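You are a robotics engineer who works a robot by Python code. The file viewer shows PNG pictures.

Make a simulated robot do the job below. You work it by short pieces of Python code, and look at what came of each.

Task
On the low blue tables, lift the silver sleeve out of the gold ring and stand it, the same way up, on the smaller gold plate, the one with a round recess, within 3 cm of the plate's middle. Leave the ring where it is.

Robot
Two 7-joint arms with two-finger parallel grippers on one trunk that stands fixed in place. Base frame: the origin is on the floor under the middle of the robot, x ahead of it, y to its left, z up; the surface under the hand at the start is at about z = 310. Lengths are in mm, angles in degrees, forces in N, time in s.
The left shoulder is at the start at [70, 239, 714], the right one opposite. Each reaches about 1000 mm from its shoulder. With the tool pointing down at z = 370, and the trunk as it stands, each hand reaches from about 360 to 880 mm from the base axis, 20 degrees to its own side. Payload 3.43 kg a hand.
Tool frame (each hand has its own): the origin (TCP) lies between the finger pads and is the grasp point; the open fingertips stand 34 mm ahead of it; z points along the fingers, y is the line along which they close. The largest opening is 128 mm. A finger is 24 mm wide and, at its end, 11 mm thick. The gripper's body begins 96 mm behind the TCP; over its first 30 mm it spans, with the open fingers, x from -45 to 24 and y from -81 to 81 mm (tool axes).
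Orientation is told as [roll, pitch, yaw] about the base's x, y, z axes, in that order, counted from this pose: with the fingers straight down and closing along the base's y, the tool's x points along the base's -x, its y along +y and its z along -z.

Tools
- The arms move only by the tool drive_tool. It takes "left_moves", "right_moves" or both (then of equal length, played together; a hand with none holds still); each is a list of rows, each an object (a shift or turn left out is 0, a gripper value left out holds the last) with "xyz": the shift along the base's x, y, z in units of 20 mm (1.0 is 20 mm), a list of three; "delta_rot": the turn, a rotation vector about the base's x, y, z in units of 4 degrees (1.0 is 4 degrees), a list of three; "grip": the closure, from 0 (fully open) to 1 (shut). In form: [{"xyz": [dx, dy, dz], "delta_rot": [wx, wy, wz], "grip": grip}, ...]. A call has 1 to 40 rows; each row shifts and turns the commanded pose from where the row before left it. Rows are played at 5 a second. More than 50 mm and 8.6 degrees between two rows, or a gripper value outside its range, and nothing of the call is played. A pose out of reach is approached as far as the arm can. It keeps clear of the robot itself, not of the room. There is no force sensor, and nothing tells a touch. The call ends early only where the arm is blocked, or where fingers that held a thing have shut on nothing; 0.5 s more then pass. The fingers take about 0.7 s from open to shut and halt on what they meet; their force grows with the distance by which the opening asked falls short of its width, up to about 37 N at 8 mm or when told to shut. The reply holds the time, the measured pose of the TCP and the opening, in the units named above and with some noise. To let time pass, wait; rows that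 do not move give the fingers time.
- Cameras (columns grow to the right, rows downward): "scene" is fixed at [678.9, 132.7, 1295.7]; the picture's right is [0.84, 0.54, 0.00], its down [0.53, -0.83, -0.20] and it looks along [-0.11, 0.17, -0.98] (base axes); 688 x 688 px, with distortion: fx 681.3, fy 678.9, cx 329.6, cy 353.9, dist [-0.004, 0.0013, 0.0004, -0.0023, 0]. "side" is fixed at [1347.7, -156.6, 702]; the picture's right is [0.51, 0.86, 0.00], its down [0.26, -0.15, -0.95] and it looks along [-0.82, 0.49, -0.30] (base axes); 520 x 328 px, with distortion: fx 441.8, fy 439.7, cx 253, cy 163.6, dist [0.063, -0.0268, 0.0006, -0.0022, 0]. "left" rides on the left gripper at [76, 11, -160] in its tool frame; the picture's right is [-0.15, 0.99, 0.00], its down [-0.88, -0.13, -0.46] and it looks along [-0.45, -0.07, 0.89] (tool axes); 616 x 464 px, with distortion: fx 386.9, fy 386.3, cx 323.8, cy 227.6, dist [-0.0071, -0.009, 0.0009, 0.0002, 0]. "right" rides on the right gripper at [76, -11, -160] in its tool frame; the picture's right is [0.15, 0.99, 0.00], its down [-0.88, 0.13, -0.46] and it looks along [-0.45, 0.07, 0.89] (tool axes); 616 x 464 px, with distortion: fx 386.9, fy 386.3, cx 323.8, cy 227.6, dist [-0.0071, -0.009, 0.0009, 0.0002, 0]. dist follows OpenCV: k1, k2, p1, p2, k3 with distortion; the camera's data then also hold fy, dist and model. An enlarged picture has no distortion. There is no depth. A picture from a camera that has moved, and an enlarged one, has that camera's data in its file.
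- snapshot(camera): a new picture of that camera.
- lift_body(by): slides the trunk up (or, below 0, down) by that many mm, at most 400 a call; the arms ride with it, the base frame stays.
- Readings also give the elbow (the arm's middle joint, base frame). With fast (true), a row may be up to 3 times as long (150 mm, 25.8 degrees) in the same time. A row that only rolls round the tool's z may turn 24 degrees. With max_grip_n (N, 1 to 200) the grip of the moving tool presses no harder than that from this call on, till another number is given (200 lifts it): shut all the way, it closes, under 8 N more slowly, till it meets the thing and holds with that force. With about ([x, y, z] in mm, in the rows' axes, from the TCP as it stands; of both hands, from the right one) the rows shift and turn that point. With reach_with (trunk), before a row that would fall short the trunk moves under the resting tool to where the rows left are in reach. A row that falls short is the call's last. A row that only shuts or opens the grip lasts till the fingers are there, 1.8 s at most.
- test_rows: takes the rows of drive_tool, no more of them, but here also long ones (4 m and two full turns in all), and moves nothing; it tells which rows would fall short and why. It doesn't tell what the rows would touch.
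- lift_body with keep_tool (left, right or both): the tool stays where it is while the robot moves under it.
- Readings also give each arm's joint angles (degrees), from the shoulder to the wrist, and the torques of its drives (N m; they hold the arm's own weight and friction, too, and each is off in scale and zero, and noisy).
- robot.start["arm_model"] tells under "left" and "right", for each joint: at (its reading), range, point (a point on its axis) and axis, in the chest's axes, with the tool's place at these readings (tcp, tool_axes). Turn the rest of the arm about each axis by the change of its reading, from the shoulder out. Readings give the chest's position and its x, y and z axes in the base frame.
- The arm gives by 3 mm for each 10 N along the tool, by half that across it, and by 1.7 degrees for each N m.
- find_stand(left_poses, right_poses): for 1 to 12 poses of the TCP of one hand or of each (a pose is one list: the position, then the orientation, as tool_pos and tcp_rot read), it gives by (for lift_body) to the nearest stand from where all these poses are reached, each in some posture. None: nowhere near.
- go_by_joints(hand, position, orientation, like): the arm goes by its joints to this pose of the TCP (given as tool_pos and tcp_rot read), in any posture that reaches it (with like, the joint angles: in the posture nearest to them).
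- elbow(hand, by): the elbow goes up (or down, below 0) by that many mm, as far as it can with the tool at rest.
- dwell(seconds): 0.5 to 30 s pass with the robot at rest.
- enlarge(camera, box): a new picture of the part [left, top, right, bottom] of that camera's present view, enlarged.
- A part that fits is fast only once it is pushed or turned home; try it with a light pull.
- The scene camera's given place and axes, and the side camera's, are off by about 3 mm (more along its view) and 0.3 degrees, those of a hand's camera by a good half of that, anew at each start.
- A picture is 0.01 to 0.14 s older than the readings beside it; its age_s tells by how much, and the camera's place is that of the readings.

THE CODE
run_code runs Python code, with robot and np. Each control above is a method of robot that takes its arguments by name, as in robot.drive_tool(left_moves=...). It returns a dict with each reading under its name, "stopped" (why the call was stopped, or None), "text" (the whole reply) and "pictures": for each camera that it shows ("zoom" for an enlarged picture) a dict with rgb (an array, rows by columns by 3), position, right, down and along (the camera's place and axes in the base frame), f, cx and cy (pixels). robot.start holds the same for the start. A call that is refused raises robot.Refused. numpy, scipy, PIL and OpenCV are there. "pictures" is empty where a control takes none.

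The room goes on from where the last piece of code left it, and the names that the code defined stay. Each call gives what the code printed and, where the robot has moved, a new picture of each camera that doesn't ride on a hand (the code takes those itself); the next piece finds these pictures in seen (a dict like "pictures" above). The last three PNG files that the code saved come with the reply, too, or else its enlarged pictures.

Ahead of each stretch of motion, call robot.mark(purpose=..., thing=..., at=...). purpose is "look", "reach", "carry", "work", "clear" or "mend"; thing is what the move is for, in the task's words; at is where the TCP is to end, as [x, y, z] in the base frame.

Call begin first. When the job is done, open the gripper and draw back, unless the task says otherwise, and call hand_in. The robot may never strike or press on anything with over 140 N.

Request:
begin()

```text
The code runs in /workdir/runs/start0.
clock: 0.0
left_tool_pos: [495.1, 474.0, 588.3]
left_tcp_rot: [0.1, 0.0, 0.0]
left_opening: 127.9
left_joint angles: [71.1, 70.7, -47.3, 110.7, 92.8, -115.2, 38.3]
left_joint torques: [14.63, 3.74, 6.99, -1.61, 0.34, -0.13, -0.14]
left_elbow: [233.7, 636.3, 680.1]
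right_tool_pos: [722.6, -5.7, 588.5]
right_tcp_rot: [-0.1, -0.1, 0.1]
right_opening: 128.1
right_joint angles: [85.1, 1.9, -56.1, 59.2, 66.6, -115.4, 50.4]
right_joint torques: [23.64, -3.03, 10.07, 2.61, -0.08, 0.01, 0.1]
right_elbow: [498.8, -227.8, 695.5]
trunk travel left (down, up): [-194.0, 746.0]
chest position: [1.7, 2.2, 712.9]
chest axes: [[1.0, 0.0, -0.0042], [0.0, 1.0, -0.002], [0.0042, 0.002, 1.0]]
at 0 s; pictures: scene, side
```

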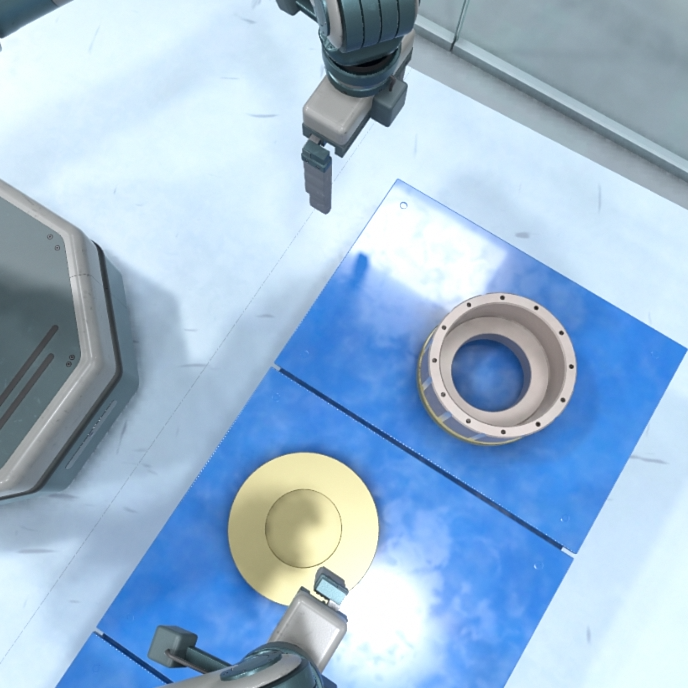

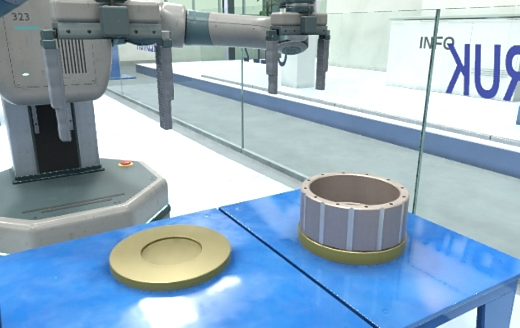

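```python
import json
print({k:(v if k not in('pictures',) else list(v)) for k,v in robot.start.items()})
from PIL import Image
def save(p,name): Image.fromarray(np.asarray(p['rgb']).astype(np.uint8)).save(name)
z1=robot.enlarge(camera='scene',box=[400,270,600,470]); p1=z1['pictures']['zoom']; save(p1,'z1.png')
z2=robot.enlarge(camera='side',box=[280,155,430,280]); p2=z2['pictures']['zoom']; save(p2,'z2.png')
z3=robot.enlarge(camera='side',box=[95,200,245,310]); p3=z3['pictures']['zoom']; save(p3,'z3.png')
for p in (p1,p2,p3): print({k:(v if k!='rgb' else v.shape) for k,v in p.items()})
```

```text
{'stopped': None, 'text': 'clock: 0.0\nleft_tool_pos: [495.1, 474.0, 588.3]\nleft_tcp_rot: [0.1, 0.0, 0.0]\nleft_opening: 127.9\nleft_joint angles: [71.1, 70.7, -47.3, 110.7, 92.8, -115.2, 38.3]\nleft_joint torques: [14.63, 3.74, 6.99, -1.61, 0.34, -0.13, -0.14]\nleft_elbow: [233.7, 636.3, 680.1]\nright_tool_pos: [722.6, -5.7, 588.5]\nright_tcp_rot: [-0.1, -0.1, 0.1]\nright_opening: 128.1\nright_joint angles: [85.1, 1.9, -56.1, 59.2, 66.6, -115.4, 50.4]\nright_joint torques: [23.64, -3.03, 10.07, 2.61, -0.08, 0.01, 0.1]\nright_elbow: [498.8, -227.8, 695.5]\ntrunk travel left (down, up): [-194.0, 746.0]\nchest position: [1.7, 2.2, 712.9]\nchest axes: [[1.0, 0.0, -0.0042], [0.0, 1.0, -0.002], [0.0042, 0.002, 1.0]]', 'clock': 0.0, 'left_tool_pos': [495.1, 474.0, 588.3], 'left_tcp_rot': [0.1, 0.0, 0.0], 'left_opening': 127.9, 'left_joint angles': [71.1, 70.7, -47.3, 110.7, 92.8, -115.2, 38.3], 'left_joint torques': [14.63, 3.74, 6.99, -1.61, 0.34, -0.13, -0.14], 'left_elbow': [233.7, 636.3, 680.1], 'right_tool_pos': [722.6, -5.7, 588.5], 'right_tcp_rot': [-0.1, -0.1, 0.1], 'right_opening': 128.1, 'right_joint angles': [85.1, 1.9, -56.1, 59.2, 66.6, -115.4, 50.4], 'right_joint torques':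 [23.64, -3.03, 10.07, 2.61, -0.08, 0.01, 0.1], 'right_elbow': [498.8, -227.8, 695.5], 'trunk travel left (down, up)': [-194.0, 746.0], 'chest position': [1.7, 2.2, 712.9], 'chest axes': [[1.0, 0.0, -0.0042], [0.0, 1.0, -0.002], [0.0042, 0.002, 1.0]], 'pictures': ['scene', 'right', 'left', 'side'], 'arm_model': {'left': {'at': [71.07, 70.69, -47.26, 110.71, 92.8, -115.24, 38.28], 'range': [[-66.0, 170.0], [-23.0, 147.0], [-147.0, 147.0], [2.0, 144.0], [-164.0, 164.0], [-115.0, 115.0], [-172.0, 172.0]], 'point': [[67.0, 161.9, 1.0], [67.0, 238.0, 1.1], [107.3, 359.4, -12.3], [229.7, 634.5, -29.8], [325.5, 600.0, 18.2], [487.3, 471.4, 116.6], [487.7, 471.6, 61.6]], 'axis': [[0.0, -1.0, -0.002], [0.3205, -0.0019, 0.9472], [-0.3132, -0.944, 0.1041], [0.3713, -0.2226, -0.9014], [-0.7068, 0.5617, -0.4299], [-0.6195, -0.785, -0.0072], [-0.0075, -0.0032, 1.0]], 'slides': [False, False, False, False, False, False, False], 'tcp': [489.1, 472.2, -119.4], 'tool_axes': [[-1.0, 0.0, -0.0075], [-0.0001, 1.0, 0.0032], [0.0075, 0.0032, -1.0]]}, 'right': {'at': [85.11, 1.89, -56.12, 59.24, 66.59, -115.42, 50.45], 'range': [[-66.0, 170.0], [-23.0, 147.0], [-147.0, 147.0], [2.0, 144.0], [-164.0, 164.0], [-115.0, 115.0], [-172.0, 172.0]], 'point': [[67.0, -164.7, 0.3], [67.0, -240.8, 0.2], [195.0, -245.1, -10.3], [496.1, -227.9, -16.5], [584.5, -167.7, 18.9], [715.3, -8.6, 118.6], [715.8, -8.5, 63.6]], 'axis': [[0.0, -1.0, -0.002], [-0.0811, 0.002, -0.9967], [0.9962, -0.0328, -0.0811], [0.049, -0.5588, 0.8278], [0.5718, 0.6953, 0.4355], [0.771, -0.6368, 0.0044], [0.0078, 0.0026, -1.0]], 'slides': [False, False, False, False, False, False, False], 'tcp': [717.2, -8.0, -117.4], 'tool_axes': [[-1.0, 0.0001, -0.0078], [0.0001, 1.0, 0.0026], [0.0078, 0.0026, -1.0]]}}}
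{'position': array([ 678.9,  132.7, 1295.7]), 'right': array([0.8434, 0.5372, 0.    ]), 'down': array([ 0.5261, -0.8259, -0.2028]), 'along': array([-0.1089,  0.171 , -0.9792]), 'f': 2328.9, 'cx': -240.5, 'cy': 288.7, 'age_s': 0.035, 'rgb': (688, 688, 3)}
{'position': array([1347.7, -156.6,  702. ]), 'right': array([0.5113, 0.8594, 0.    ]), 'down': array([ 0.2564, -0.1526, -0.9544]), 'along': array([-0.8202,  0.488 , -0.2984]), 'f': 1157.1, 'cx': -5.6, 'cy': 22.5, 'age_s': 0.036, 'rgb': (327, 520, 3)}
{'position': array([1347.7, -156.6,  702. ]), 'right': array([0.5113, 0.8594, 0.    ]), 'down': array([ 0.2564, -0.1526, -0.9544]), 'along': array([-0.8202,  0.488 , -0.2984]), 'f': 1316.8, 'cx': 504.7, 'cy': -107.9, 'age_s': 0.036, 'rgb': (327, 520, 3)}
at 0 s; pictures: z1.png, z2.png, z3.png
```

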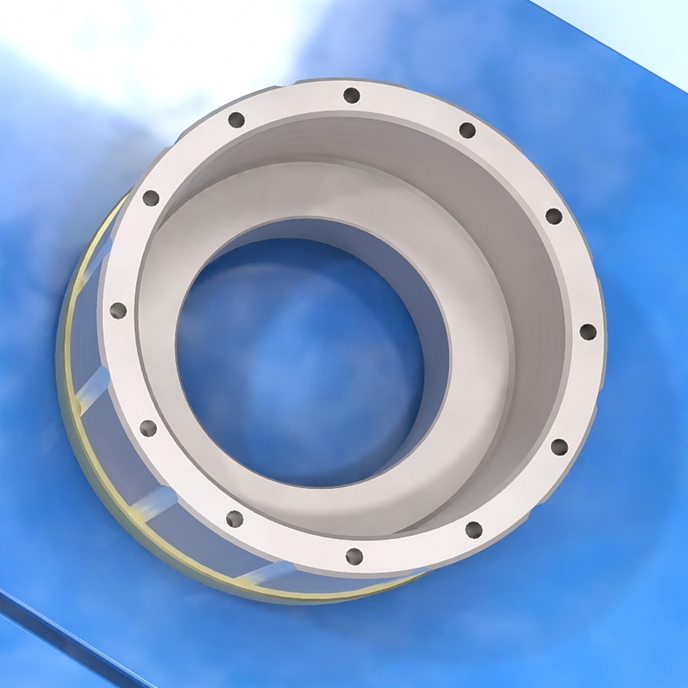

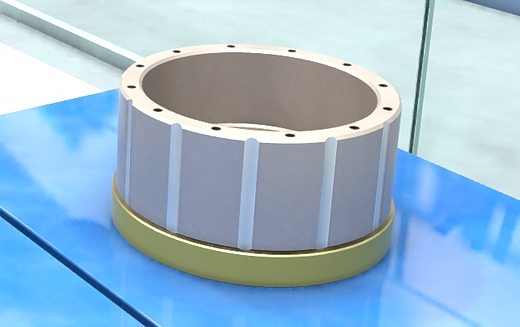

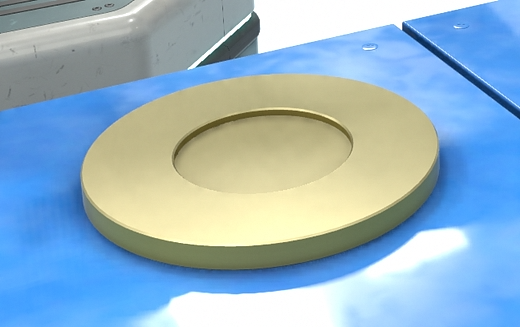

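```python
pl=robot.snapshot(camera='left')['pictures']['left']; save(pl,'l.png')
pr=robot.snapshot(camera='right')['pictures']['right']; save(pr,'r.png')
z4=robot.enlarge(camera='scene',box=[210,435,400,625]); p4=z4['pictures']['zoom']; save(p4,'z4.png')
for p in (pl,pr,p4): print({k:(v if k!='rgb' else v.shape) for k,v in p.items()})
```

```text
{'position': array([418.9, 487.3, 746.7]), 'right': array([ 1.453e-01,  9.894e-01, -9.000e-04]), 'down': array([ 0.8811, -0.1291,  0.4548]), 'along': array([ 0.4499, -0.0669, -0.8906]), 'f': 386.9, 'cx': 323.8, 'cy': 227.6, 'fy': 386.3, 'dist': array([-0.0071, -0.009 ,  0.0009,  0.0002,  0.    ]), 'model': 'radial', 'age_s': 0.029, 'rgb': (464, 616, 3)}
{'position': array([647.3, -15. , 749. ]), 'right': array([-1.471e-01,  9.891e-01, -4.000e-04]), 'down': array([0.8806, 0.1312, 0.4555]), 'along': array([ 0.4505,  0.0668, -0.8903]), 'f': 386.9, 'cx': 323.8, 'cy': 227.6, 'fy': 386.3, 'dist': array([-0.0071, -0.009 ,  0.0009,  0.0002,  0.    ]), 'model': 'radial', 'age_s': 0.051, 'rgb': (464, 616, 3)}
{'position': array([ 678.9,  132.7, 1295.7]), 'right': array([0.8434, 0.5372, 0.    ]), 'down': array([ 0.5261, -0.8259, -0.2028]), 'along': array([-0.1089,  0.171 , -0.9792]), 'f': 2454.7, 'cx': 431.7, 'cy': -293.1, 'age_s': 0.035, 'rgb': (688, 688, 3)}
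at 0 s; pictures: l.png, r.png, z4.png
```

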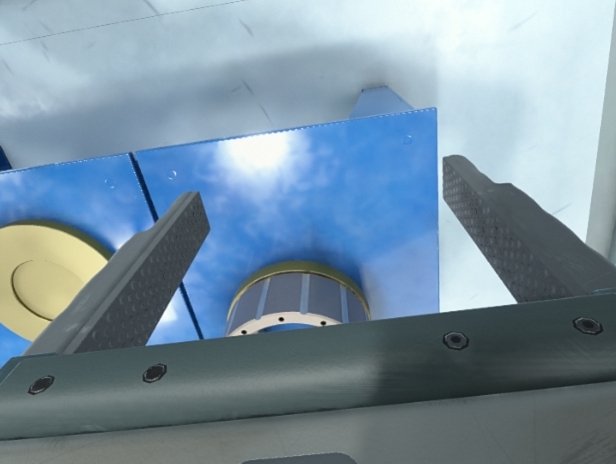

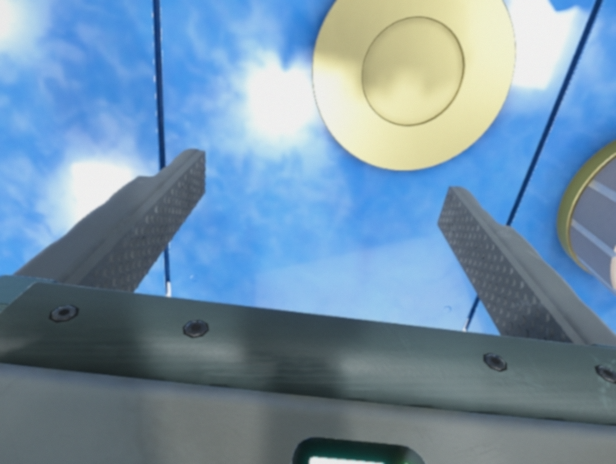

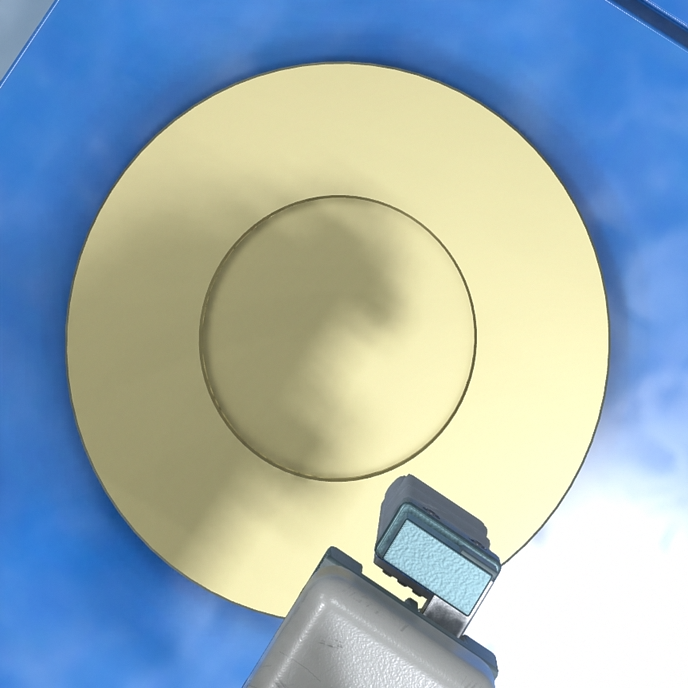

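```python
from scipy.optimize import least_squares
def ray(p,u,v):
    d=np.array(p['along'])+np.array(p['right'])*(u-p['cx'])/p['f']+np.array(p['down'])*(v-p['cy'])/p.get('fy',p['f'])
    return np.array(p['position']),d
def onz(p,u,v,z):
    o,d=ray(p,u,v); return o+d*(z-o[2])/d[2]
def proj(p,X):
    X=np.atleast_2d(X)-np.array(p['position'])
    w=X@np.array(p['along'])
    return np.c_[p['cx']+p['f']*(X@np.array(p['right']))/w,p['cy']+p.get('fy',p['f'])*(X@np.array(p['down']))/w]
def circ(P):
    P=np.array(P)[:,:2]; A=np.c_[2*P,np.ones(len(P))]; s=np.linalg.lstsq(A,(P**2).sum(1),rcond=None)[0]
    r=np.sqrt(s[2]+s[0]**2+s[1]**2); return s[:2].round(1),round(r,1),np.std(np.linalg.norm(P-s[:2],axis=1)).round(2)
h1=[(351.5,95),(467,130.5),(553.5,216),(588,331.5),(559.5,447),(474,530),(354,556.5),(234.5,519),(148.5,428.5),(118,311),(151,198),(236.5,120)]
h2=[(231,46),(292,50.5),(347,64.5),(383,85.5),(387,108.5),(354.5,127.5),(290,135),(216,128.5),(158,110),(131.5,87),(140,66),(176.5,51.5)]
for z in (400,410,420,425,430,440):
    print(z,circ([onz(p1,*h,z) for h in h1]),circ([onz(p2,*h,z) for h in h2]))
pl4=[(340,62),(67,340),(609,340),(146,147),(531,147),(147,536),(530,536)]
rec4=[(338,195),(199,338),(477,338),(338,481)]
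rec3=[(173,158),(353,147),(270,107),(258,194)]
for z in (320,325,330,335,340):
    print(z,circ([onz(p4,*h,z) for h in pl4]),circ([onz(p4,*h,z) for h in rec4]),circ([onz(p3,*h,z) for h in rec3]))
```

```text
400 (array([782.3, 403. ]), np.float64(92.0), np.float64(0.09)) (array([753.7, 424.6]), np.float64(93.7), np.float64(0.3))
410 (array([781.1, 399.9]), np.float64(90.9), np.float64(0.09)) (array([773.4, 405.3]), np.float64(90.5), np.float64(0.29))
420 (array([780. , 396.9]), np.float64(89.9), np.float64(0.09)) (array([793.1, 386.1]), np.float64(87.4), np.float64(0.28))
425 (array([779.4, 395.4]), np.float64(89.4), np.float64(0.09)) (array([802.9, 376.5]), np.float64(85.9), np.float64(0.27))
430 (array([778.8, 393.9]), np.float64(88.9), np.float64(0.09)) (array([812.7, 366.9]), np.float64(84.3), np.float64(0.27))
440 (array([777.7, 390.9]), np.float64(87.8), np.float64(0.09)) (array([832.4, 347.6]), np.float64(81.2), np.float64(0.26))
320 (array([672.8,  75.3]), np.float64(104.0), np.float64(0.45)) (array([673.1,  74.7]), np.float64(53.5), np.float64(0.06)) (array([665.4,  81.5]), np.float64(53.6), np.float64(0.42))
325 (array([672.8,  75.6]), np.float64(103.5), np.float64(0.45)) (array([673.1,  75. ]), np.float64(53.2), np.float64(0.06)) (array([674.3,  78.4]), np.float64(52.9), np.float64(0.42))
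330 (array([672.8,  75.9]), np.float64(102.9), np.float64(0.45)) (array([673.1,  75.3]), np.float64(53.0), np.float64(0.06)) (array([683.2,  75.3]), np.float64(52.2), np.float64(0.41))
335 (array([672.9,  76.2]), np.float64(102.4), np.float64(0.44)) (array([673.1,  75.6]), np.float64(52.7), np.float64(0.06)) (array([692.2,  72.1]), np.float64(51.5), np.float64(0.4))
340 (array([672.9,  76.5]), np.float64(101.9), np.float64(0.44)) (array([673.2,  75.9]), np.float64(52.4), np.float64(0.06)) (array([701.1,  69. ]), np.float64(50.8), np.float64(0.4))
at 0 s; pictures: none, as the robot has not moved
```

```python
zt=412.7
C=np.array([780.8,399.1])
print(circ([onz(p1,*h,zt) for h in h1]),circ([onz(p2,*h,zt) for h in h2]))
for name,pts in dict(outer_top=[(103,310),(354,573),(603,332),(351,81)],outer_ch=[(607,332),(351,77),(354,578),(98,310)],inner_top=[(135,312),(354,541),(572,331),(351,110)],inner_ch=[(566,331),(351,116)]).items():
    print(name,[round(np.linalg.norm(onz(p1,*q,zt)[:2]-C),1) for q in pts])
fl_in=[(176,345),(452,350),(310,216),(318,487)]
fl_out=[(310,161),(515,365),(200,193),(450,225),(470,487)]
bot_in=[(295,238),(424,375),(370,265),(220,257)]
for z in (300,310,315,320,330,340,350,355,360,365,370):
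    print(z,circ([onz(p1,*h,z) for h in fl_in]),circ([onz(p1,*h,z) for h in fl_out]),circ([onz(p1,*h,z) for h in bot_in]))
a=robot.enlarge(camera='side',box=[290,215,360,270])['pictures']['zoom']; save(a,'a.png')
b=robot.enlarge(camera='left',box=[215,245,385,345])['pictures']['zoom']; save(b,'b.png')
c=robot.enlarge(camera='right',box=[516,130,616,290])['pictures']['zoom']; save(c,'c.png')
```

```text
(array([780.8, 399.1]), np.float64(90.7), np.float64(0.09)) (array([778.7, 400.1]), np.float64(89.7), np.float64(0.28))
outer_top [np.float64(96.4), np.float64(96.9), np.float64(96.4), np.float64(96.6)]
outer_ch [np.float64(97.9), np.float64(98.3), np.float64(98.8), np.float64(98.3)]
inner_top [np.float64(84.0), np.float64(84.8), np.float64(84.4), np.float64(84.7)]
inner_ch [np.float64(82.1), np.float64(82.3)]
300 (array([785.8, 413.1]), np.float64(59.8), np.float64(0.07)) (array([786.9, 410.9]), np.float64(86.4), np.float64(0.67)) (array([781.6, 402.9]), np.float64(56.3), np.float64(0.08))
310 (array([784.8, 410.2]), np.float64(59.2), np.float64(0.07)) (array([785.8, 408.1]), np.float64(85.6), np.float64(0.66)) (array([780.6, 400.2]), np.float64(55.8), np.float64(0.07))
315 (array([784.2, 408.8]), np.float64(58.9), np.float64(0.07)) (array([785.3, 406.7]), np.float64(85.1), np.float64(0.66)) (array([780.1, 398.9]), np.float64(55.5), np.float64(0.07))
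320 (array([783.7, 407.4]), np.float64(58.6), np.float64(0.07)) (array([784.7, 405.3]), np.float64(84.7), np.float64(0.65)) (array([779.6, 397.5]), np.float64(55.2), np.float64(0.07))
330 (array([782.6, 404.6]), np.float64(58.0), np.float64(0.07)) (array([783.6, 402.5]), np.float64(83.8), np.float64(0.65)) (array([778.6, 394.8]), np.float64(54.6), np.float64(0.07))
340 (array([781.5, 401.8]), np.float64(57.4), np.float64(0.07)) (array([782.6, 399.7]), np.float64(83.0), np.float64(0.64)) (array([777.5, 392.1]), np.float64(54.1), np.float64(0.07))
350 (array([780.5, 399. ]), np.float64(56.8), np.float64(0.06)) (array([781.5, 396.9]), np.float64(82.1), np.float64(0.63)) (array([776.5, 389.4]), np.float64(53.5), np.float64(0.07))
355 (array([779.9, 397.6]), np.float64(56.5), np.float64(0.06)) (array([780.9, 395.5]), np.float64(81.7), np.float64(0.63)) (array([776., 388.]), np.float64(53.2), np.float64(0.07))
360 (array([779.4, 396.2]), np.float64(56.2), np.float64(0.06)) (array([780.4, 394.1]), np.float64(81.2), np.float64(0.63)) (array([775.5, 386.7]), np.float64(52.9), np.float64(0.07))
365 (array([778.9, 394.8]), np.float64(55.9), np.float64(0.06)) (array([779.8, 392.7]), np.float64(80.8), np.float64(0.62)) (array([774.9, 385.3]), np.float64(52.6), np.float64(0.07))
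370 (array([778.3, 393.4]), np.float64(55.6), np.float64(0.06)) (array([779.3, 391.3]), np.float64(80.4), np.float64(0.62)) (array([774.4, 383.9]), np.float64(52.4), np.float64(0.07))
at 0 s; pictures: a.png, b.png, c.png
```

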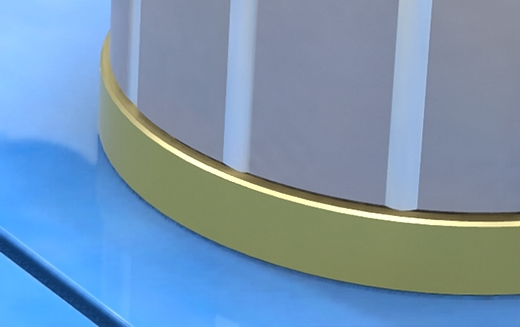

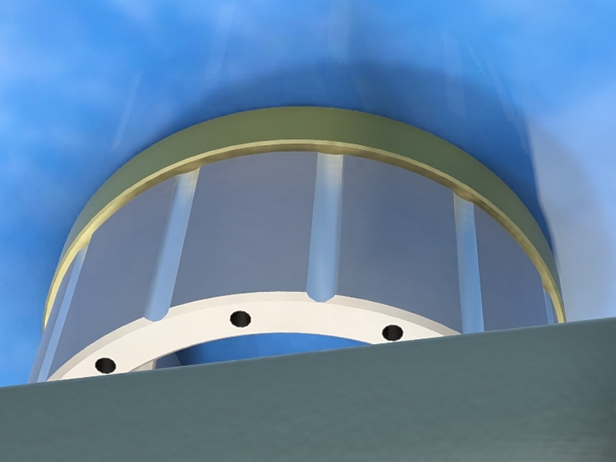

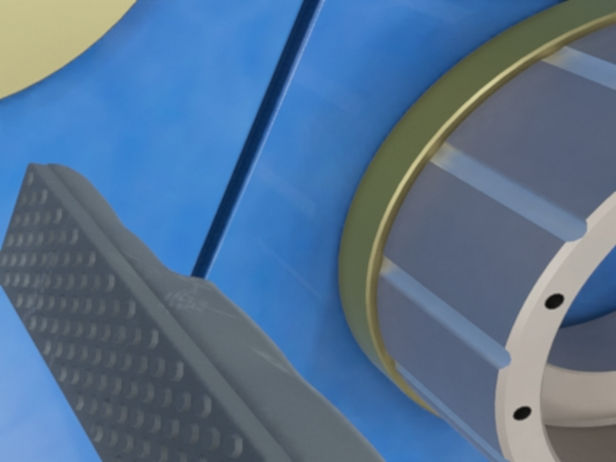

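```python
H=np.array([onz(p1,*h,zt) for h in h1]); print('az',np.degrees(np.arctan2(H[:,1]-C[1],H[:,0]-C[0])).round(1)); print(H.round(1))
for z in (408,412.7,417):
    print(z,[onz(b,*q,z).round(1) for q in [(105,365.5),(240.5,319),(392.5,333)]],[onz(c,*q,z).round(1) for q in [(555,301),(522,413)]])
import cv2
def und(p,u,v):
    if 'dist' not in p: return u,v
    K=np.array([[p['f'],0,p['cx']],[0,p['fy'],p['cy']],[0,0,1]])
    return cv2.undistortPoints(np.array([[[u,v]]],float),K,np.array(p['dist']),P=K)[0,0]
for z in (320,325,330): print(z,circ([onz(pr,*und(pr,*q),z) for q in [(362,74),(464,66),(415,16),(410,125)]]))
for az in (120,135,150):
    e=np.array([np.cos(np.radians(az)),np.sin(np.radians(az))])
    g=C+90.2*e; q=np.array([673,76])+90.2*e
    print(az,g,q,robot.find_stand(left_poses=[[*g,390,0,0,az-90],[*g,470,0,0,az-90],[*q,400,0,0,az-90],[*q,500,0,0,az-90]])['text'])
```

```text
az [ 1.199e+02  8.990e+01  6.000e+01  3.000e+01 -1.000e-01 -3.010e+01
 -6.020e+01 -9.010e+01 -1.200e+02 -1.501e+02  1.798e+02  1.498e+02]
[[735.5 477.9 412.7]
 [781.  489.7 412.7]
 [826.1 477.5 412.7]
 [859.3 444.4 412.7]
 [871.5 398.9 412.7]
 [859.3 353.6 412.7]
 [825.9 320.4 412.7]
 [780.6 308.5 412.7]
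 [735.5 320.8 412.7]
 [702.3 353.9 412.7]
 [690.2 399.5 412.7]
 [702.5 444.7 412.7]]
408 [array([709.5, 352.1, 408. ]), array([697.3, 398. , 408. ]), array([709.6, 443.7, 408. ])] [array([781.5, 317.1, 408. ]), array([827. , 328.8, 408. ])]
412.7 [array([705.5, 354. , 412.7]), array([693.4, 399.3, 412.7]), array([705.5, 444.3, 412.7])] [array([779.6, 312.6, 412.7]), array([824.5, 324.1, 412.7])]
417 [array([701.8, 355.7, 417. ]), array([689.9, 400.4, 417. ]), array([701.9, 444.9, 417. ])] [array([777.9, 308.4, 417. ]), array([822.2, 319.8, 417. ])]
320 (array([673.1,  81.9]), np.float64(52.8), np.float64(0.19))
325 (array([672.8,  80.8]), np.float64(52.2), np.float64(0.19))
330 (array([672.5,  79.6]), np.float64(51.5), np.float64(0.19))
120 [735.7        477.21549142] [627.9        154.11549142] by: 0.0
135 [717.01896834 462.88103166] [609.21896834 139.78103166] by: 0.0
150 [702.68450858 444.2       ] [594.88450858 121.1       ] by: 0.0
at 0 s; pictures: scene, side
```

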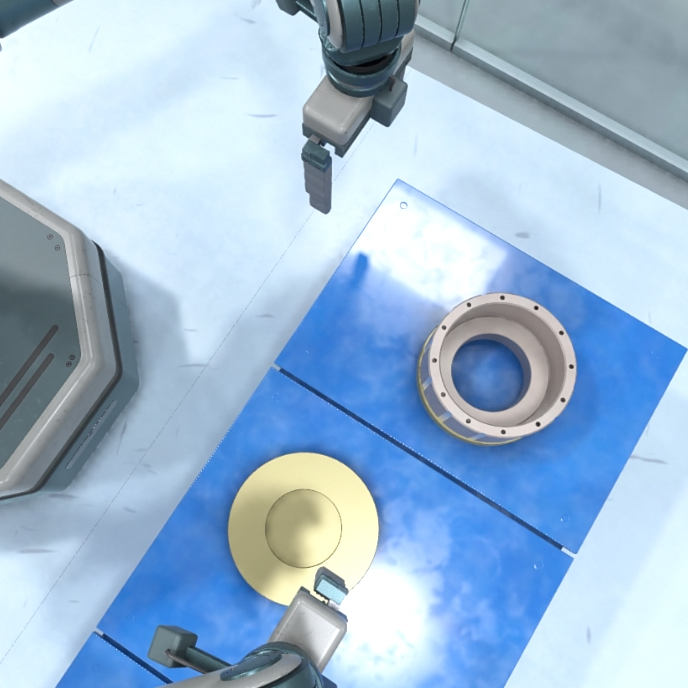

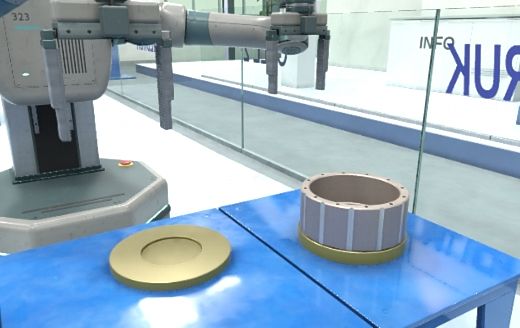

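```python
from scipy.spatial.transform import Rotation as Rot
az=135; e=np.array([np.cos(np.radians(az)),np.sin(np.radians(az)),0]); tg=np.cross([0,0,1],e)
C3=np.array([780.5,399.5,0]); G=C3+90.0*e
def ease(n):
    t=np.arange(n+1)/n; return t*t*(3-2*t)
def bez(P,s):
    P=[np.array(p,float) for p in P]
    while len(P)>1: P=[(1-s)*P[i]+s*P[i+1] for i in range(len(P)-1)]
    return P[0]
def mk(P,n,rot=(0,0,0),g=None):
    s=ease(n); pts=[bez(P,x) for x in s]; rows=[]
    for i in range(n):
        r={'xyz':((pts[i+1]-pts[i])/20).tolist(),'delta_rot':(np.array(rot,float)*(s[i+1]-s[i])/4).tolist()}
        if g is not None: r['grip']=float(g[0]+(g[1]-g[0])*s[i+1])
        rows.append(r)
    return rows
S=np.array(robot.start['left_tool_pos']); pre=G+[0,0,478]
rows=mk([S,S+[110,-5,-10],pre+[0,0,60],pre],12,rot=(0,0,45),g=(0,0.55))
t=robot.test_rows(left_moves=rows+mk([pre,G+[0,0,392]],6)); print(t['text'])
```

```text
every row is in reach
at 0 s; pictures: scene, side
```

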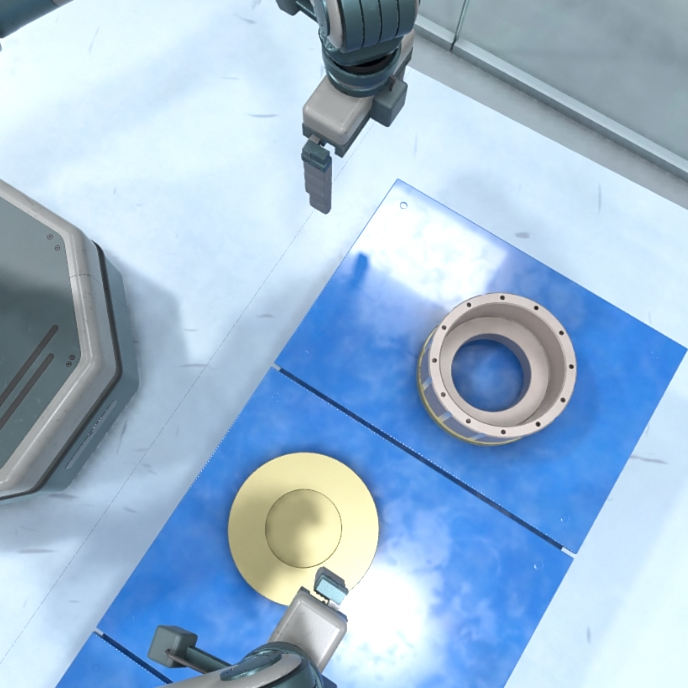

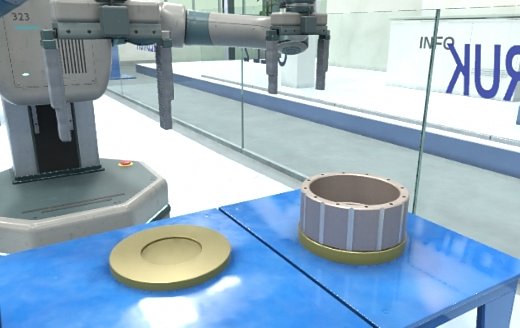

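```python
robot.mark(purpose='reach',thing='silver sleeve',at=(G+[0,0,392]).tolist())
r0=robot.drive_tool(left_moves=rows); print(r0['text'])
pl1=robot.snapshot(camera='left')['pictures']['left']; save(pl1,'l1.png')
print({k:(v if k!='rgb' else v.shape) for k,v in pl1.items()})
```

```text
clock: 3.7
left_tool_pos: [715.5, 461.8, 478.0]
left_tcp_rot: [-0.3, -0.2, 45.0]
left_opening: 59.2
left_joint angles: [81.1, 47.0, -71.3, 66.4, 79.3, -98.2, 62.5]
left_joint torques: [24.68, -0.01, 6.77, 0.1, 0.4, -0.22, -0.08]
left_elbow: [382.3, 533.7, 675.4]
right_tool_pos: [722.7, -5.5, 588.5]
right_tcp_rot: [-0.1, 0.0, 0.1]
right_opening: 128.1
right_joint angles: [85.3, 1.8, -56.1, 59.2, 66.6, -115.6, 50.5]
right_joint torques: [23.62, -2.74, 9.88, 2.7, -0.08, 0.0, 0.07]
right_elbow: [498.5, -226.8, 697.5]
left joints allow a turn about the tool's z of: [230.0, -110.0]
trunk travel left (down, up): [-194.0, 746.0]
chest position: [3.5, 0.7, 712.9]
chest axes: [[1.0, 0.0, -0.005], [0.0, 1.0, -0.0016], [0.005, 0.0016, 1.0]]
{'position': array([654.1, 417.6, 637.7]), 'right': array([-0.5955,  0.8034, -0.0046]), 'down': array([0.713 , 0.5311, 0.4579]), 'along': array([ 0.3703,  0.2694, -0.889 ]), 'f': 386.9, 'cx': 323.8, 'cy': 227.6, 'fy': 386.3, 'dist': array([-0.0071, -0.009 ,  0.0009,  0.0002,  0.    ]), 'model': 'radial', 'age_s': 0.056, 'rgb': (464, 616, 3)}
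at 4 s; pictures: scene, side, l1.png
```

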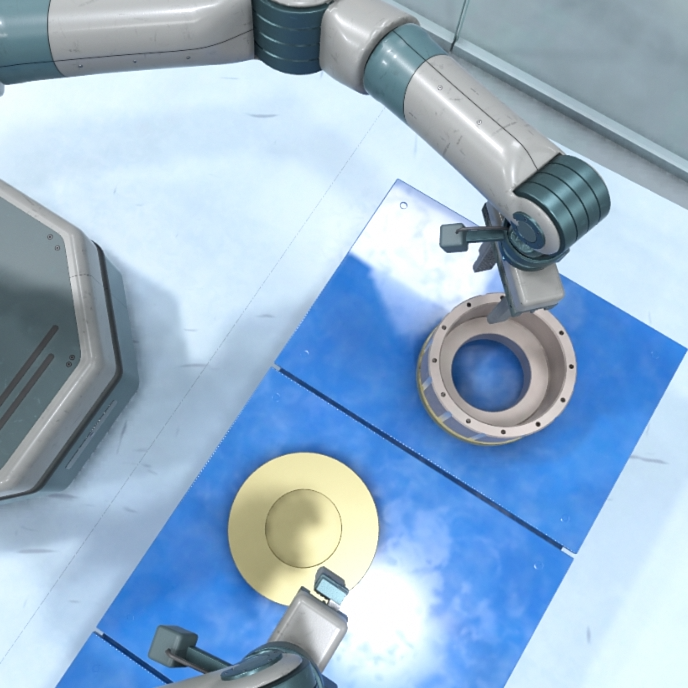

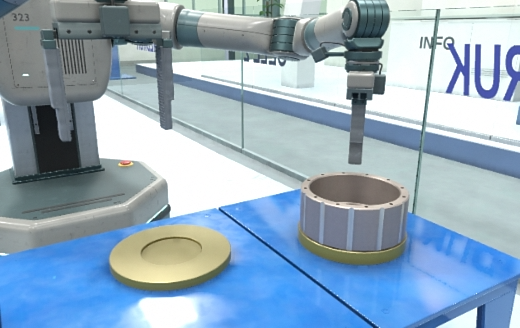

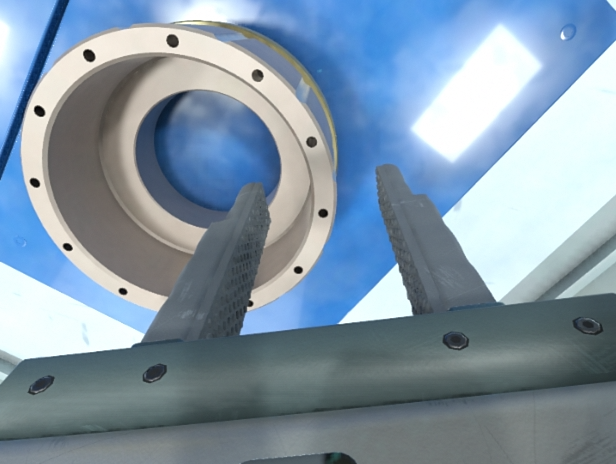

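```python
hl=[(323,213),(311,142),(257.5,75.5),(172.5,41),(89,55.5),(39.5,111),(35,183),(67.5,247),(122.5,291.5),(298.5,270)]
for z in (410,412,414,416,418): print(z,circ([onz(pl1,*und(pl1,*q),z) for q in hl]))
fi=[(135,150),(197,90),(281,170),(160,207),(160,101),(250,110)]
for z in (345,350,355,360): print(z,circ([onz(pl1,*und(pl1,*q),z) for q in fi]))
d=robot.enlarge(camera='left',box=[10,10,410,320])['pictures']['zoom']; save(d,'d.png')
```

```text
410 (array([786.7, 400.7]), np.float64(91.7), np.float64(0.13))
412 (array([785.5, 400.8]), np.float64(90.9), np.float64(0.13))
414 (array([784.3, 401. ]), np.float64(90.1), np.float64(0.12))
416 (array([783.2, 401.1]), np.float64(89.2), np.float64(0.12))
418 (array([782. , 401.2]), np.float64(88.4), np.float64(0.12))
345 (array([786.6, 400.7]), np.float64(57.2), np.float64(0.3))
350 (array([784.3, 401. ]), np.float64(56.2), np.float64(0.3))
355 (array([782.1, 401.3]), np.float64(55.2), np.float64(0.29))
360 (array([779.8, 401.6]), np.float64(54.2), np.float64(0.29))
at 4 s; pictures: d.png
```

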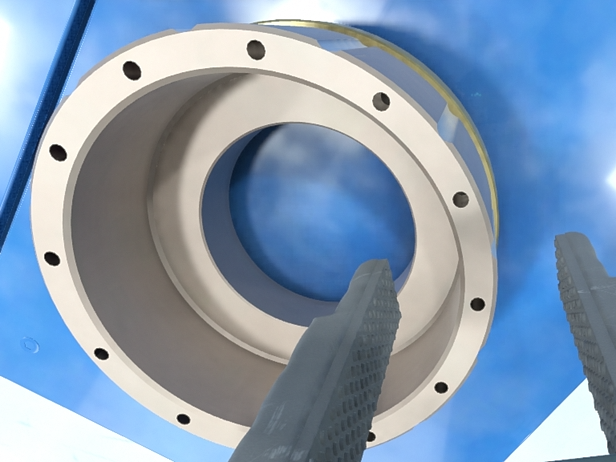

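```python
def Rtool(r): return Rot.from_euler('xyz',r['left_tcp_rot'],degrees=True).as_matrix()@np.diag([-1,1,-1])
f=robot.enlarge(camera='left',box=[220,130,420,280])['pictures']['zoom']
im=np.ascontiguousarray(f['rgb']).astype(np.uint8).copy()
T=np.array(r0['left_tool_pos']); R=Rtool(r0)
for sy in (-1,1):
  for sx in (-12,12):
    for zz in (34,20,0,-20):
        u,v=proj(f,T+R@[sx,sy*29.6,zz])[0]; cv2.circle(im,(int(round(u)),int(round(v))),2,(255,0,0),-1)
Image.fromarray(im).save('f.png')
```

```text
at 4 s; pictures: f.png
```

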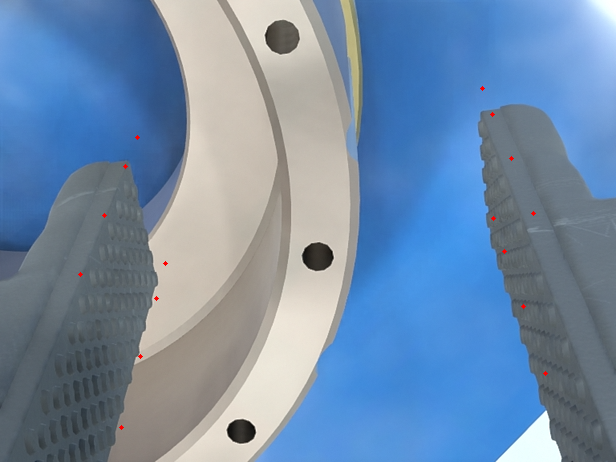

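```python
C3=np.array([782.,400.,0]); G=C3+90*e
robot.mark(purpose='reach',thing='silver sleeve',at=(G+[0,0,391]).tolist())
rows=mk([[0,0,0],[2,1,-87]],7,g=(0.55,0.68))+[{'grip':1.0},{'grip':1.0}]
r1=robot.drive_tool(left_moves=rows); print(r1['text'])
pl2=robot.snapshot(camera='left')['pictures']['left']; save(pl2,'l2.png')
s2=robot.enlarge(camera='side',box=[270,150,440,280])['pictures']['zoom']; save(s2,'s2.png')
```

```text
clock: 6.2
left_tool_pos: [717.4, 462.6, 392.4]
left_tcp_rot: [0.1, 0.0, 44.9]
left_opening: 17.0
left_joint angles: [74.4, 45.8, -72.8, 63.6, 77.6, -90.2, 60.9]
left_joint torques: [23.56, 1.51, 7.59, 1.35, 0.73, 0.75, 0.11]
left_elbow: [381.0, 523.6, 636.9]
right_tool_pos: [722.7, -5.5, 588.5]
right_tcp_rot: [-0.1, 0.0, 0.1]
right_opening: 128.1
right_joint angles: [85.1, 1.9, -56.1, 59.3, 66.6, -115.5, 50.5]
right_joint torques: [23.71, -2.85, 9.93, 2.68, -0.06, 0.01, 0.06]
right_elbow: [498.6, -225.6, 699.9]
left joints allow a turn about the tool's z of: [230.0, -110.0]
trunk travel left (down, up): [-194.0, 746.0]
chest position: [2.9, 1.3, 713.5]
chest axes: [[1.0, 0.0001, -0.0049], [-0.0001, 1.0, -0.0017], [0.0049, 0.0017, 1.0]]
at 6 s; pictures: scene, side, l2.png, s2.png
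```

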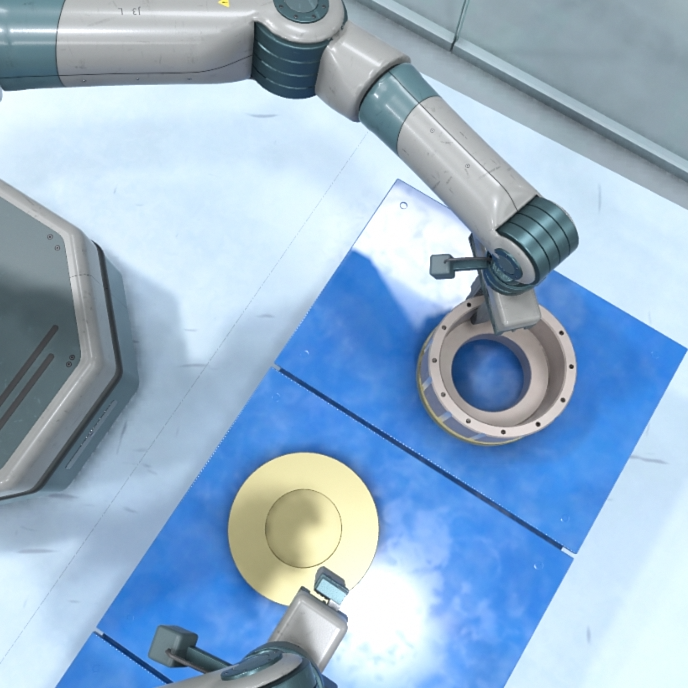

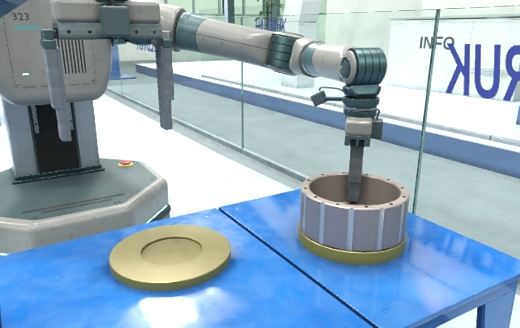

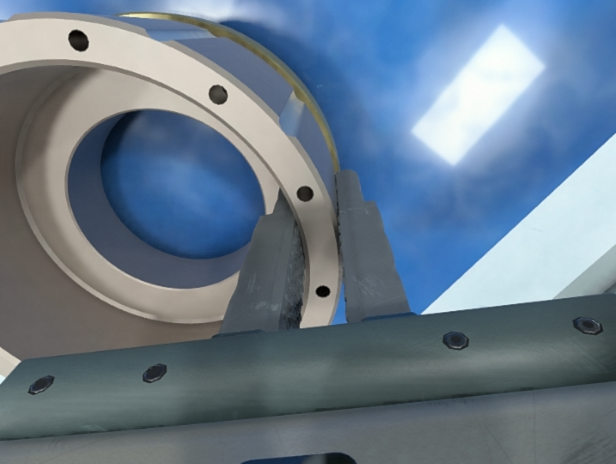

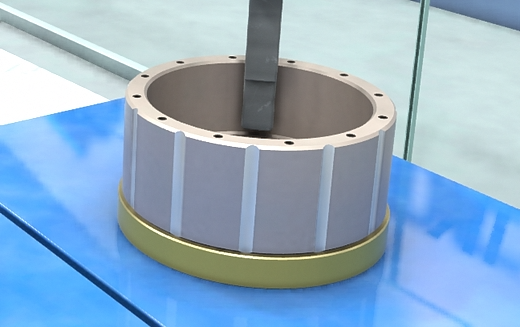

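```python
robot.mark(purpose='carry',thing='silver sleeve',at=(G+[0,0,440]).tolist())
r2=robot.drive_tool(left_moves=mk([[0,0,0],[0,0,14]],5)); print(r2['text'])
pl3=robot.snapshot(camera='left')['pictures']['left']; save(pl3,'l3.png')
s3=robot.enlarge(camera='side',box=[270,150,440,280])['pictures']['zoom']; save(s3,'s3.png')
c3=robot.enlarge(camera='right',box=[516,130,616,290])['pictures']['zoom']; save(c3,'c3.png')
```

```text
clock: 7.8
left_tool_pos: [718.7, 463.9, 399.3]
left_tcp_rot: [1.8, 0.1, 44.9]
left_opening: 17.0
left_joint angles: [75.4, 45.1, -73.1, 63.1, 77.1, -92.2, 61.1]
left_joint torques: [37.61, 3.15, 13.39, 0.66, 0.34, 0.1, -0.08]
left_elbow: [382.4, 523.4, 637.5]
right_tool_pos: [723.0, -5.3, 588.6]
right_tcp_rot: [-0.2, 0.0, 0.1]
right_opening: 128.1
right_joint angles: [85.1, 1.9, -56.1, 59.6, 66.6, -115.6, 50.7]
right_joint torques: [23.2, -2.86, 10.07, 2.99, -0.08, 0.04, 0.07]
right_elbow: [498.9, -226.7, 700.0]
left joints allow a turn about the tool's z of: [230.0, -110.0]
trunk travel left (down, up): [-194.0, 746.0]
chest position: [5.5, 2.8, 713.9]
chest axes: [[1.0, 0.0, -0.0074], [0.0, 1.0, -0.0029], [0.0074, 0.0029, 1.0]]
at 8 s; pictures: scene, side, l3.png, s3.png, c3.png
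```

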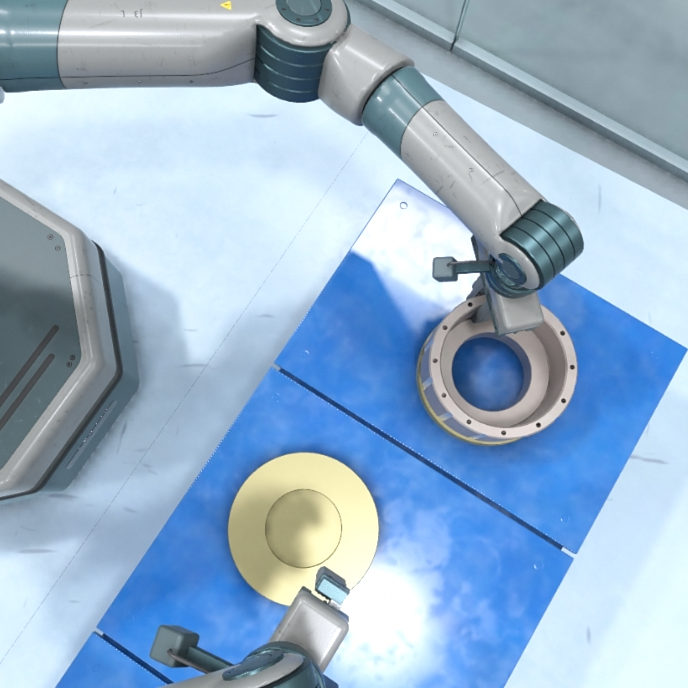

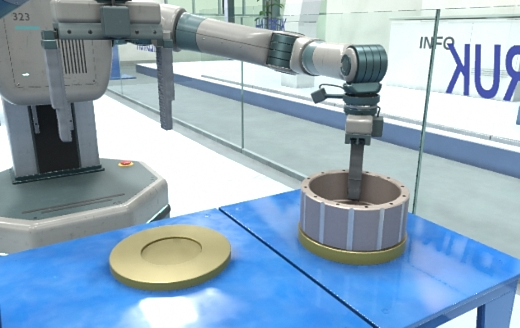

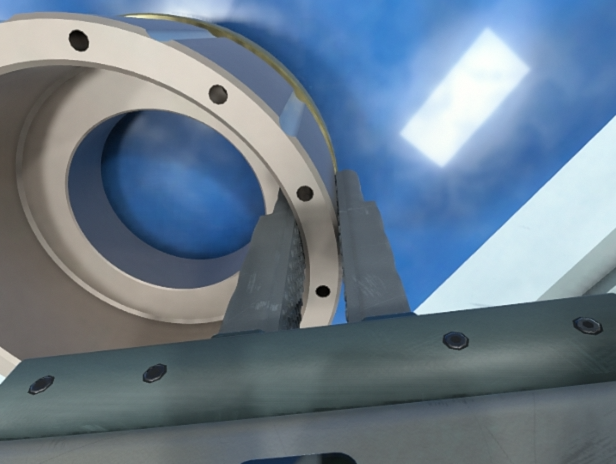

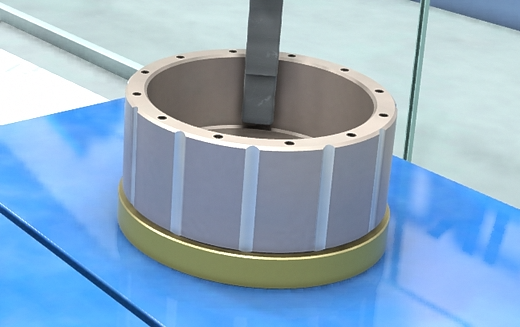

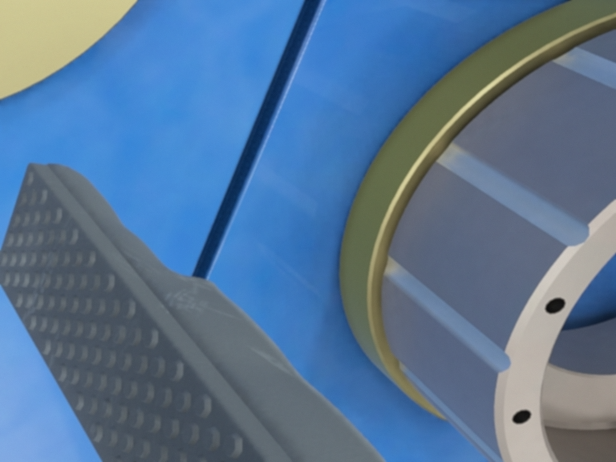

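```python
am=robot.start['arm_model']['left']
def jac(r):
    q=np.array(r['left_joint angles'])-np.array(am['at']); P=np.array(am['point'],float); A=np.array(am['axis'],float); tcp=np.array(am['tcp'],float)
    for i in range(7):
        Ri=Rot.from_rotvec(A[i]/np.linalg.norm(A[i])*np.radians(q[i])).as_matrix()
        for j in range(i+1,7): P[j]=P[i]+Ri@(P[j]-P[i]); A[j]=Ri@A[j]
        tcp=P[i]+Ri@(tcp-P[i])
    return np.array([np.r_[np.cross(A[i],(tcp-P[i])/1000),A[i]] for i in range(7)]),tcp
J,tc=jac(r2); print(J.round(3),tc)
ax=np.array([.7071,.7071,0])
for ref in (r0,r1):
    dt=np.array(r2['left_joint torques'])-np.array(ref['left_joint torques'])
    print(dt.round(2),np.linalg.lstsq(J,dt,rcond=None)[0].round(2))
# ring comparison before/after
A=np.asarray(s2['rgb']).astype(float);B=np.asarray(s3['rgb']).astype(float)
Image.fromarray(np.clip(128+2*(B-A),0,255).astype(np.uint8)).resize((1040,654)).save('diff.png')
g=robot.enlarge(camera='scene',box=[400,270,600,470])['pictures']['zoom']; save(g,'g.png')
a3=robot.enlarge(camera='side',box=[290,215,360,270])['pictures']['zoom']; save(a3,'a3.png')
```

```text
[[ 0.307 -0.001  0.646  0.    -1.    -0.002]
 [-0.215  0.702  0.056  0.248 -0.002  0.969]
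 [ 0.178 -0.097  0.306 -0.684 -0.709  0.174]
 [-0.01  -0.331  0.069 -0.038 -0.203 -0.978]
 [-0.066 -0.226 -0.004 -0.959  0.282 -0.021]
 [ 0.226 -0.066 -0.004 -0.281 -0.959 -0.018]
 [-0.     0.     0.     0.011 -0.022  1.   ]] [ 713.15235779  460.61071422 -305.09826055]
[12.93  3.16  6.62  0.56 -0.06  0.32  0.  ] [-1.05  2.92 19.57 -0.87 -0.64  0.  ]
[14.05  1.64  5.8  -0.69 -0.39 -0.65 -0.19] [11.77  4.57 21.09 -0.45  3.3  -0.14]
at 8 s; pictures: diff.png, g.png, a3.png
```

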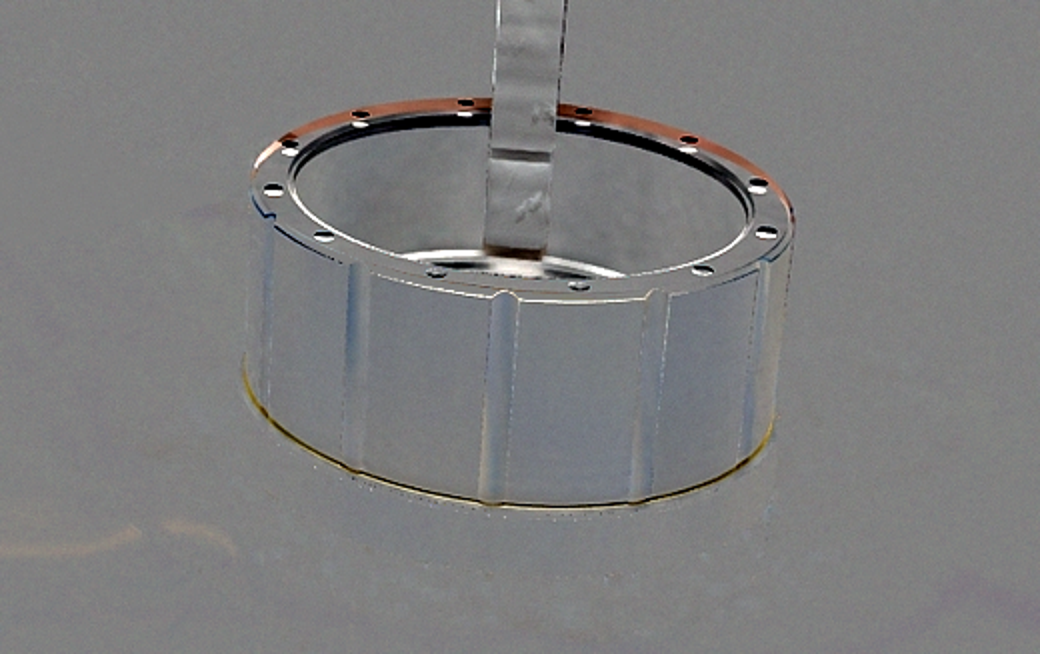

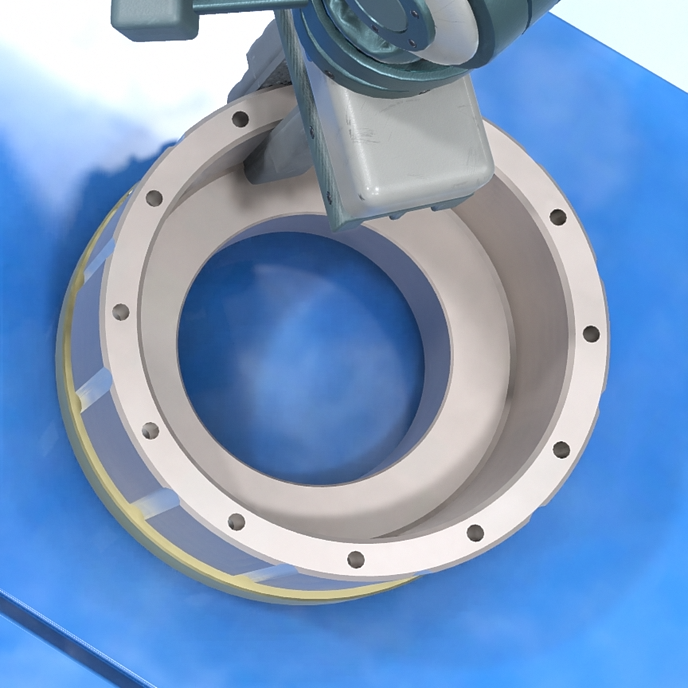

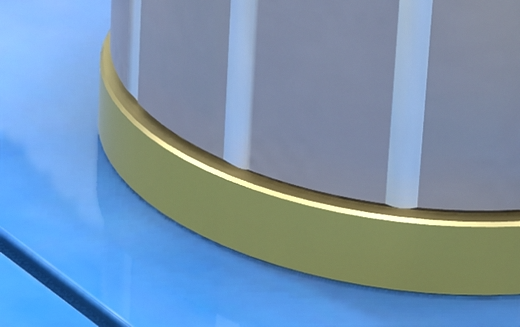

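```python
rows=mk([[0,0,0],[-1,-1,4]],5,rot=-3.1*ax)
r3=robot.drive_tool(left_moves=rows); print(r3['text'])
J,tc=jac(r3); dt=np.array(r3['left_joint torques'])-np.array(r0['left_joint torques']); print(np.linalg.lstsq(J,dt,rcond=None)[0].round(2))
pl4=robot.snapshot(camera='left')['pictures']['left']; save(pl4,'l4.png')
s4=robot.enlarge(camera='side',box=[270,150,440,280])['pictures']['zoom']; save(s4,'s4.png')
c4=robot.enlarge(camera='right',box=[516,130,616,290])['pictures']['zoom']; save(c4,'c4.png')
```

```text
clock: 9.0
left_tool_pos: [716.0, 462.4, 398.7]
left_tcp_rot: [1.1, -0.2, 45.0]
left_opening: 17.1
left_joint angles: [75.1, 45.9, -72.8, 64.7, 76.9, -91.8, 62.0]
left_joint torques: [40.06, 4.15, 17.06, 2.27, 1.35, 0.54, -0.12]
left_elbow: [383.5, 523.6, 642.1]
right_tool_pos: [723.3, -5.3, 588.1]
right_tcp_rot: [-0.2, 0.2, 0.1]
right_opening: 128.1
right_joint angles: [85.1, 2.0, -56.0, 59.7, 66.7, -115.7, 50.8]
right_joint torques: [23.68, -2.23, 10.03, 3.17, -0.08, 0.01, 0.09]
right_elbow: [498.9, -226.7, 700.0]
left joints allow a turn about the tool's z of: [230.0, -110.0]
trunk travel left (down, up): [-194.0, 746.0]
chest position: [7.0, 2.1, 714.2]
chest axes: [[1.0, -0.0001, -0.0083], [0.0, 1.0, -0.0032], [0.0083, 0.0032, 1.0]]
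[-11.07   1.46  24.73  -2.22  -3.26  -0.03]
at 9 s; pictures: scene, side, l4.png, s4.png, c4.png
```

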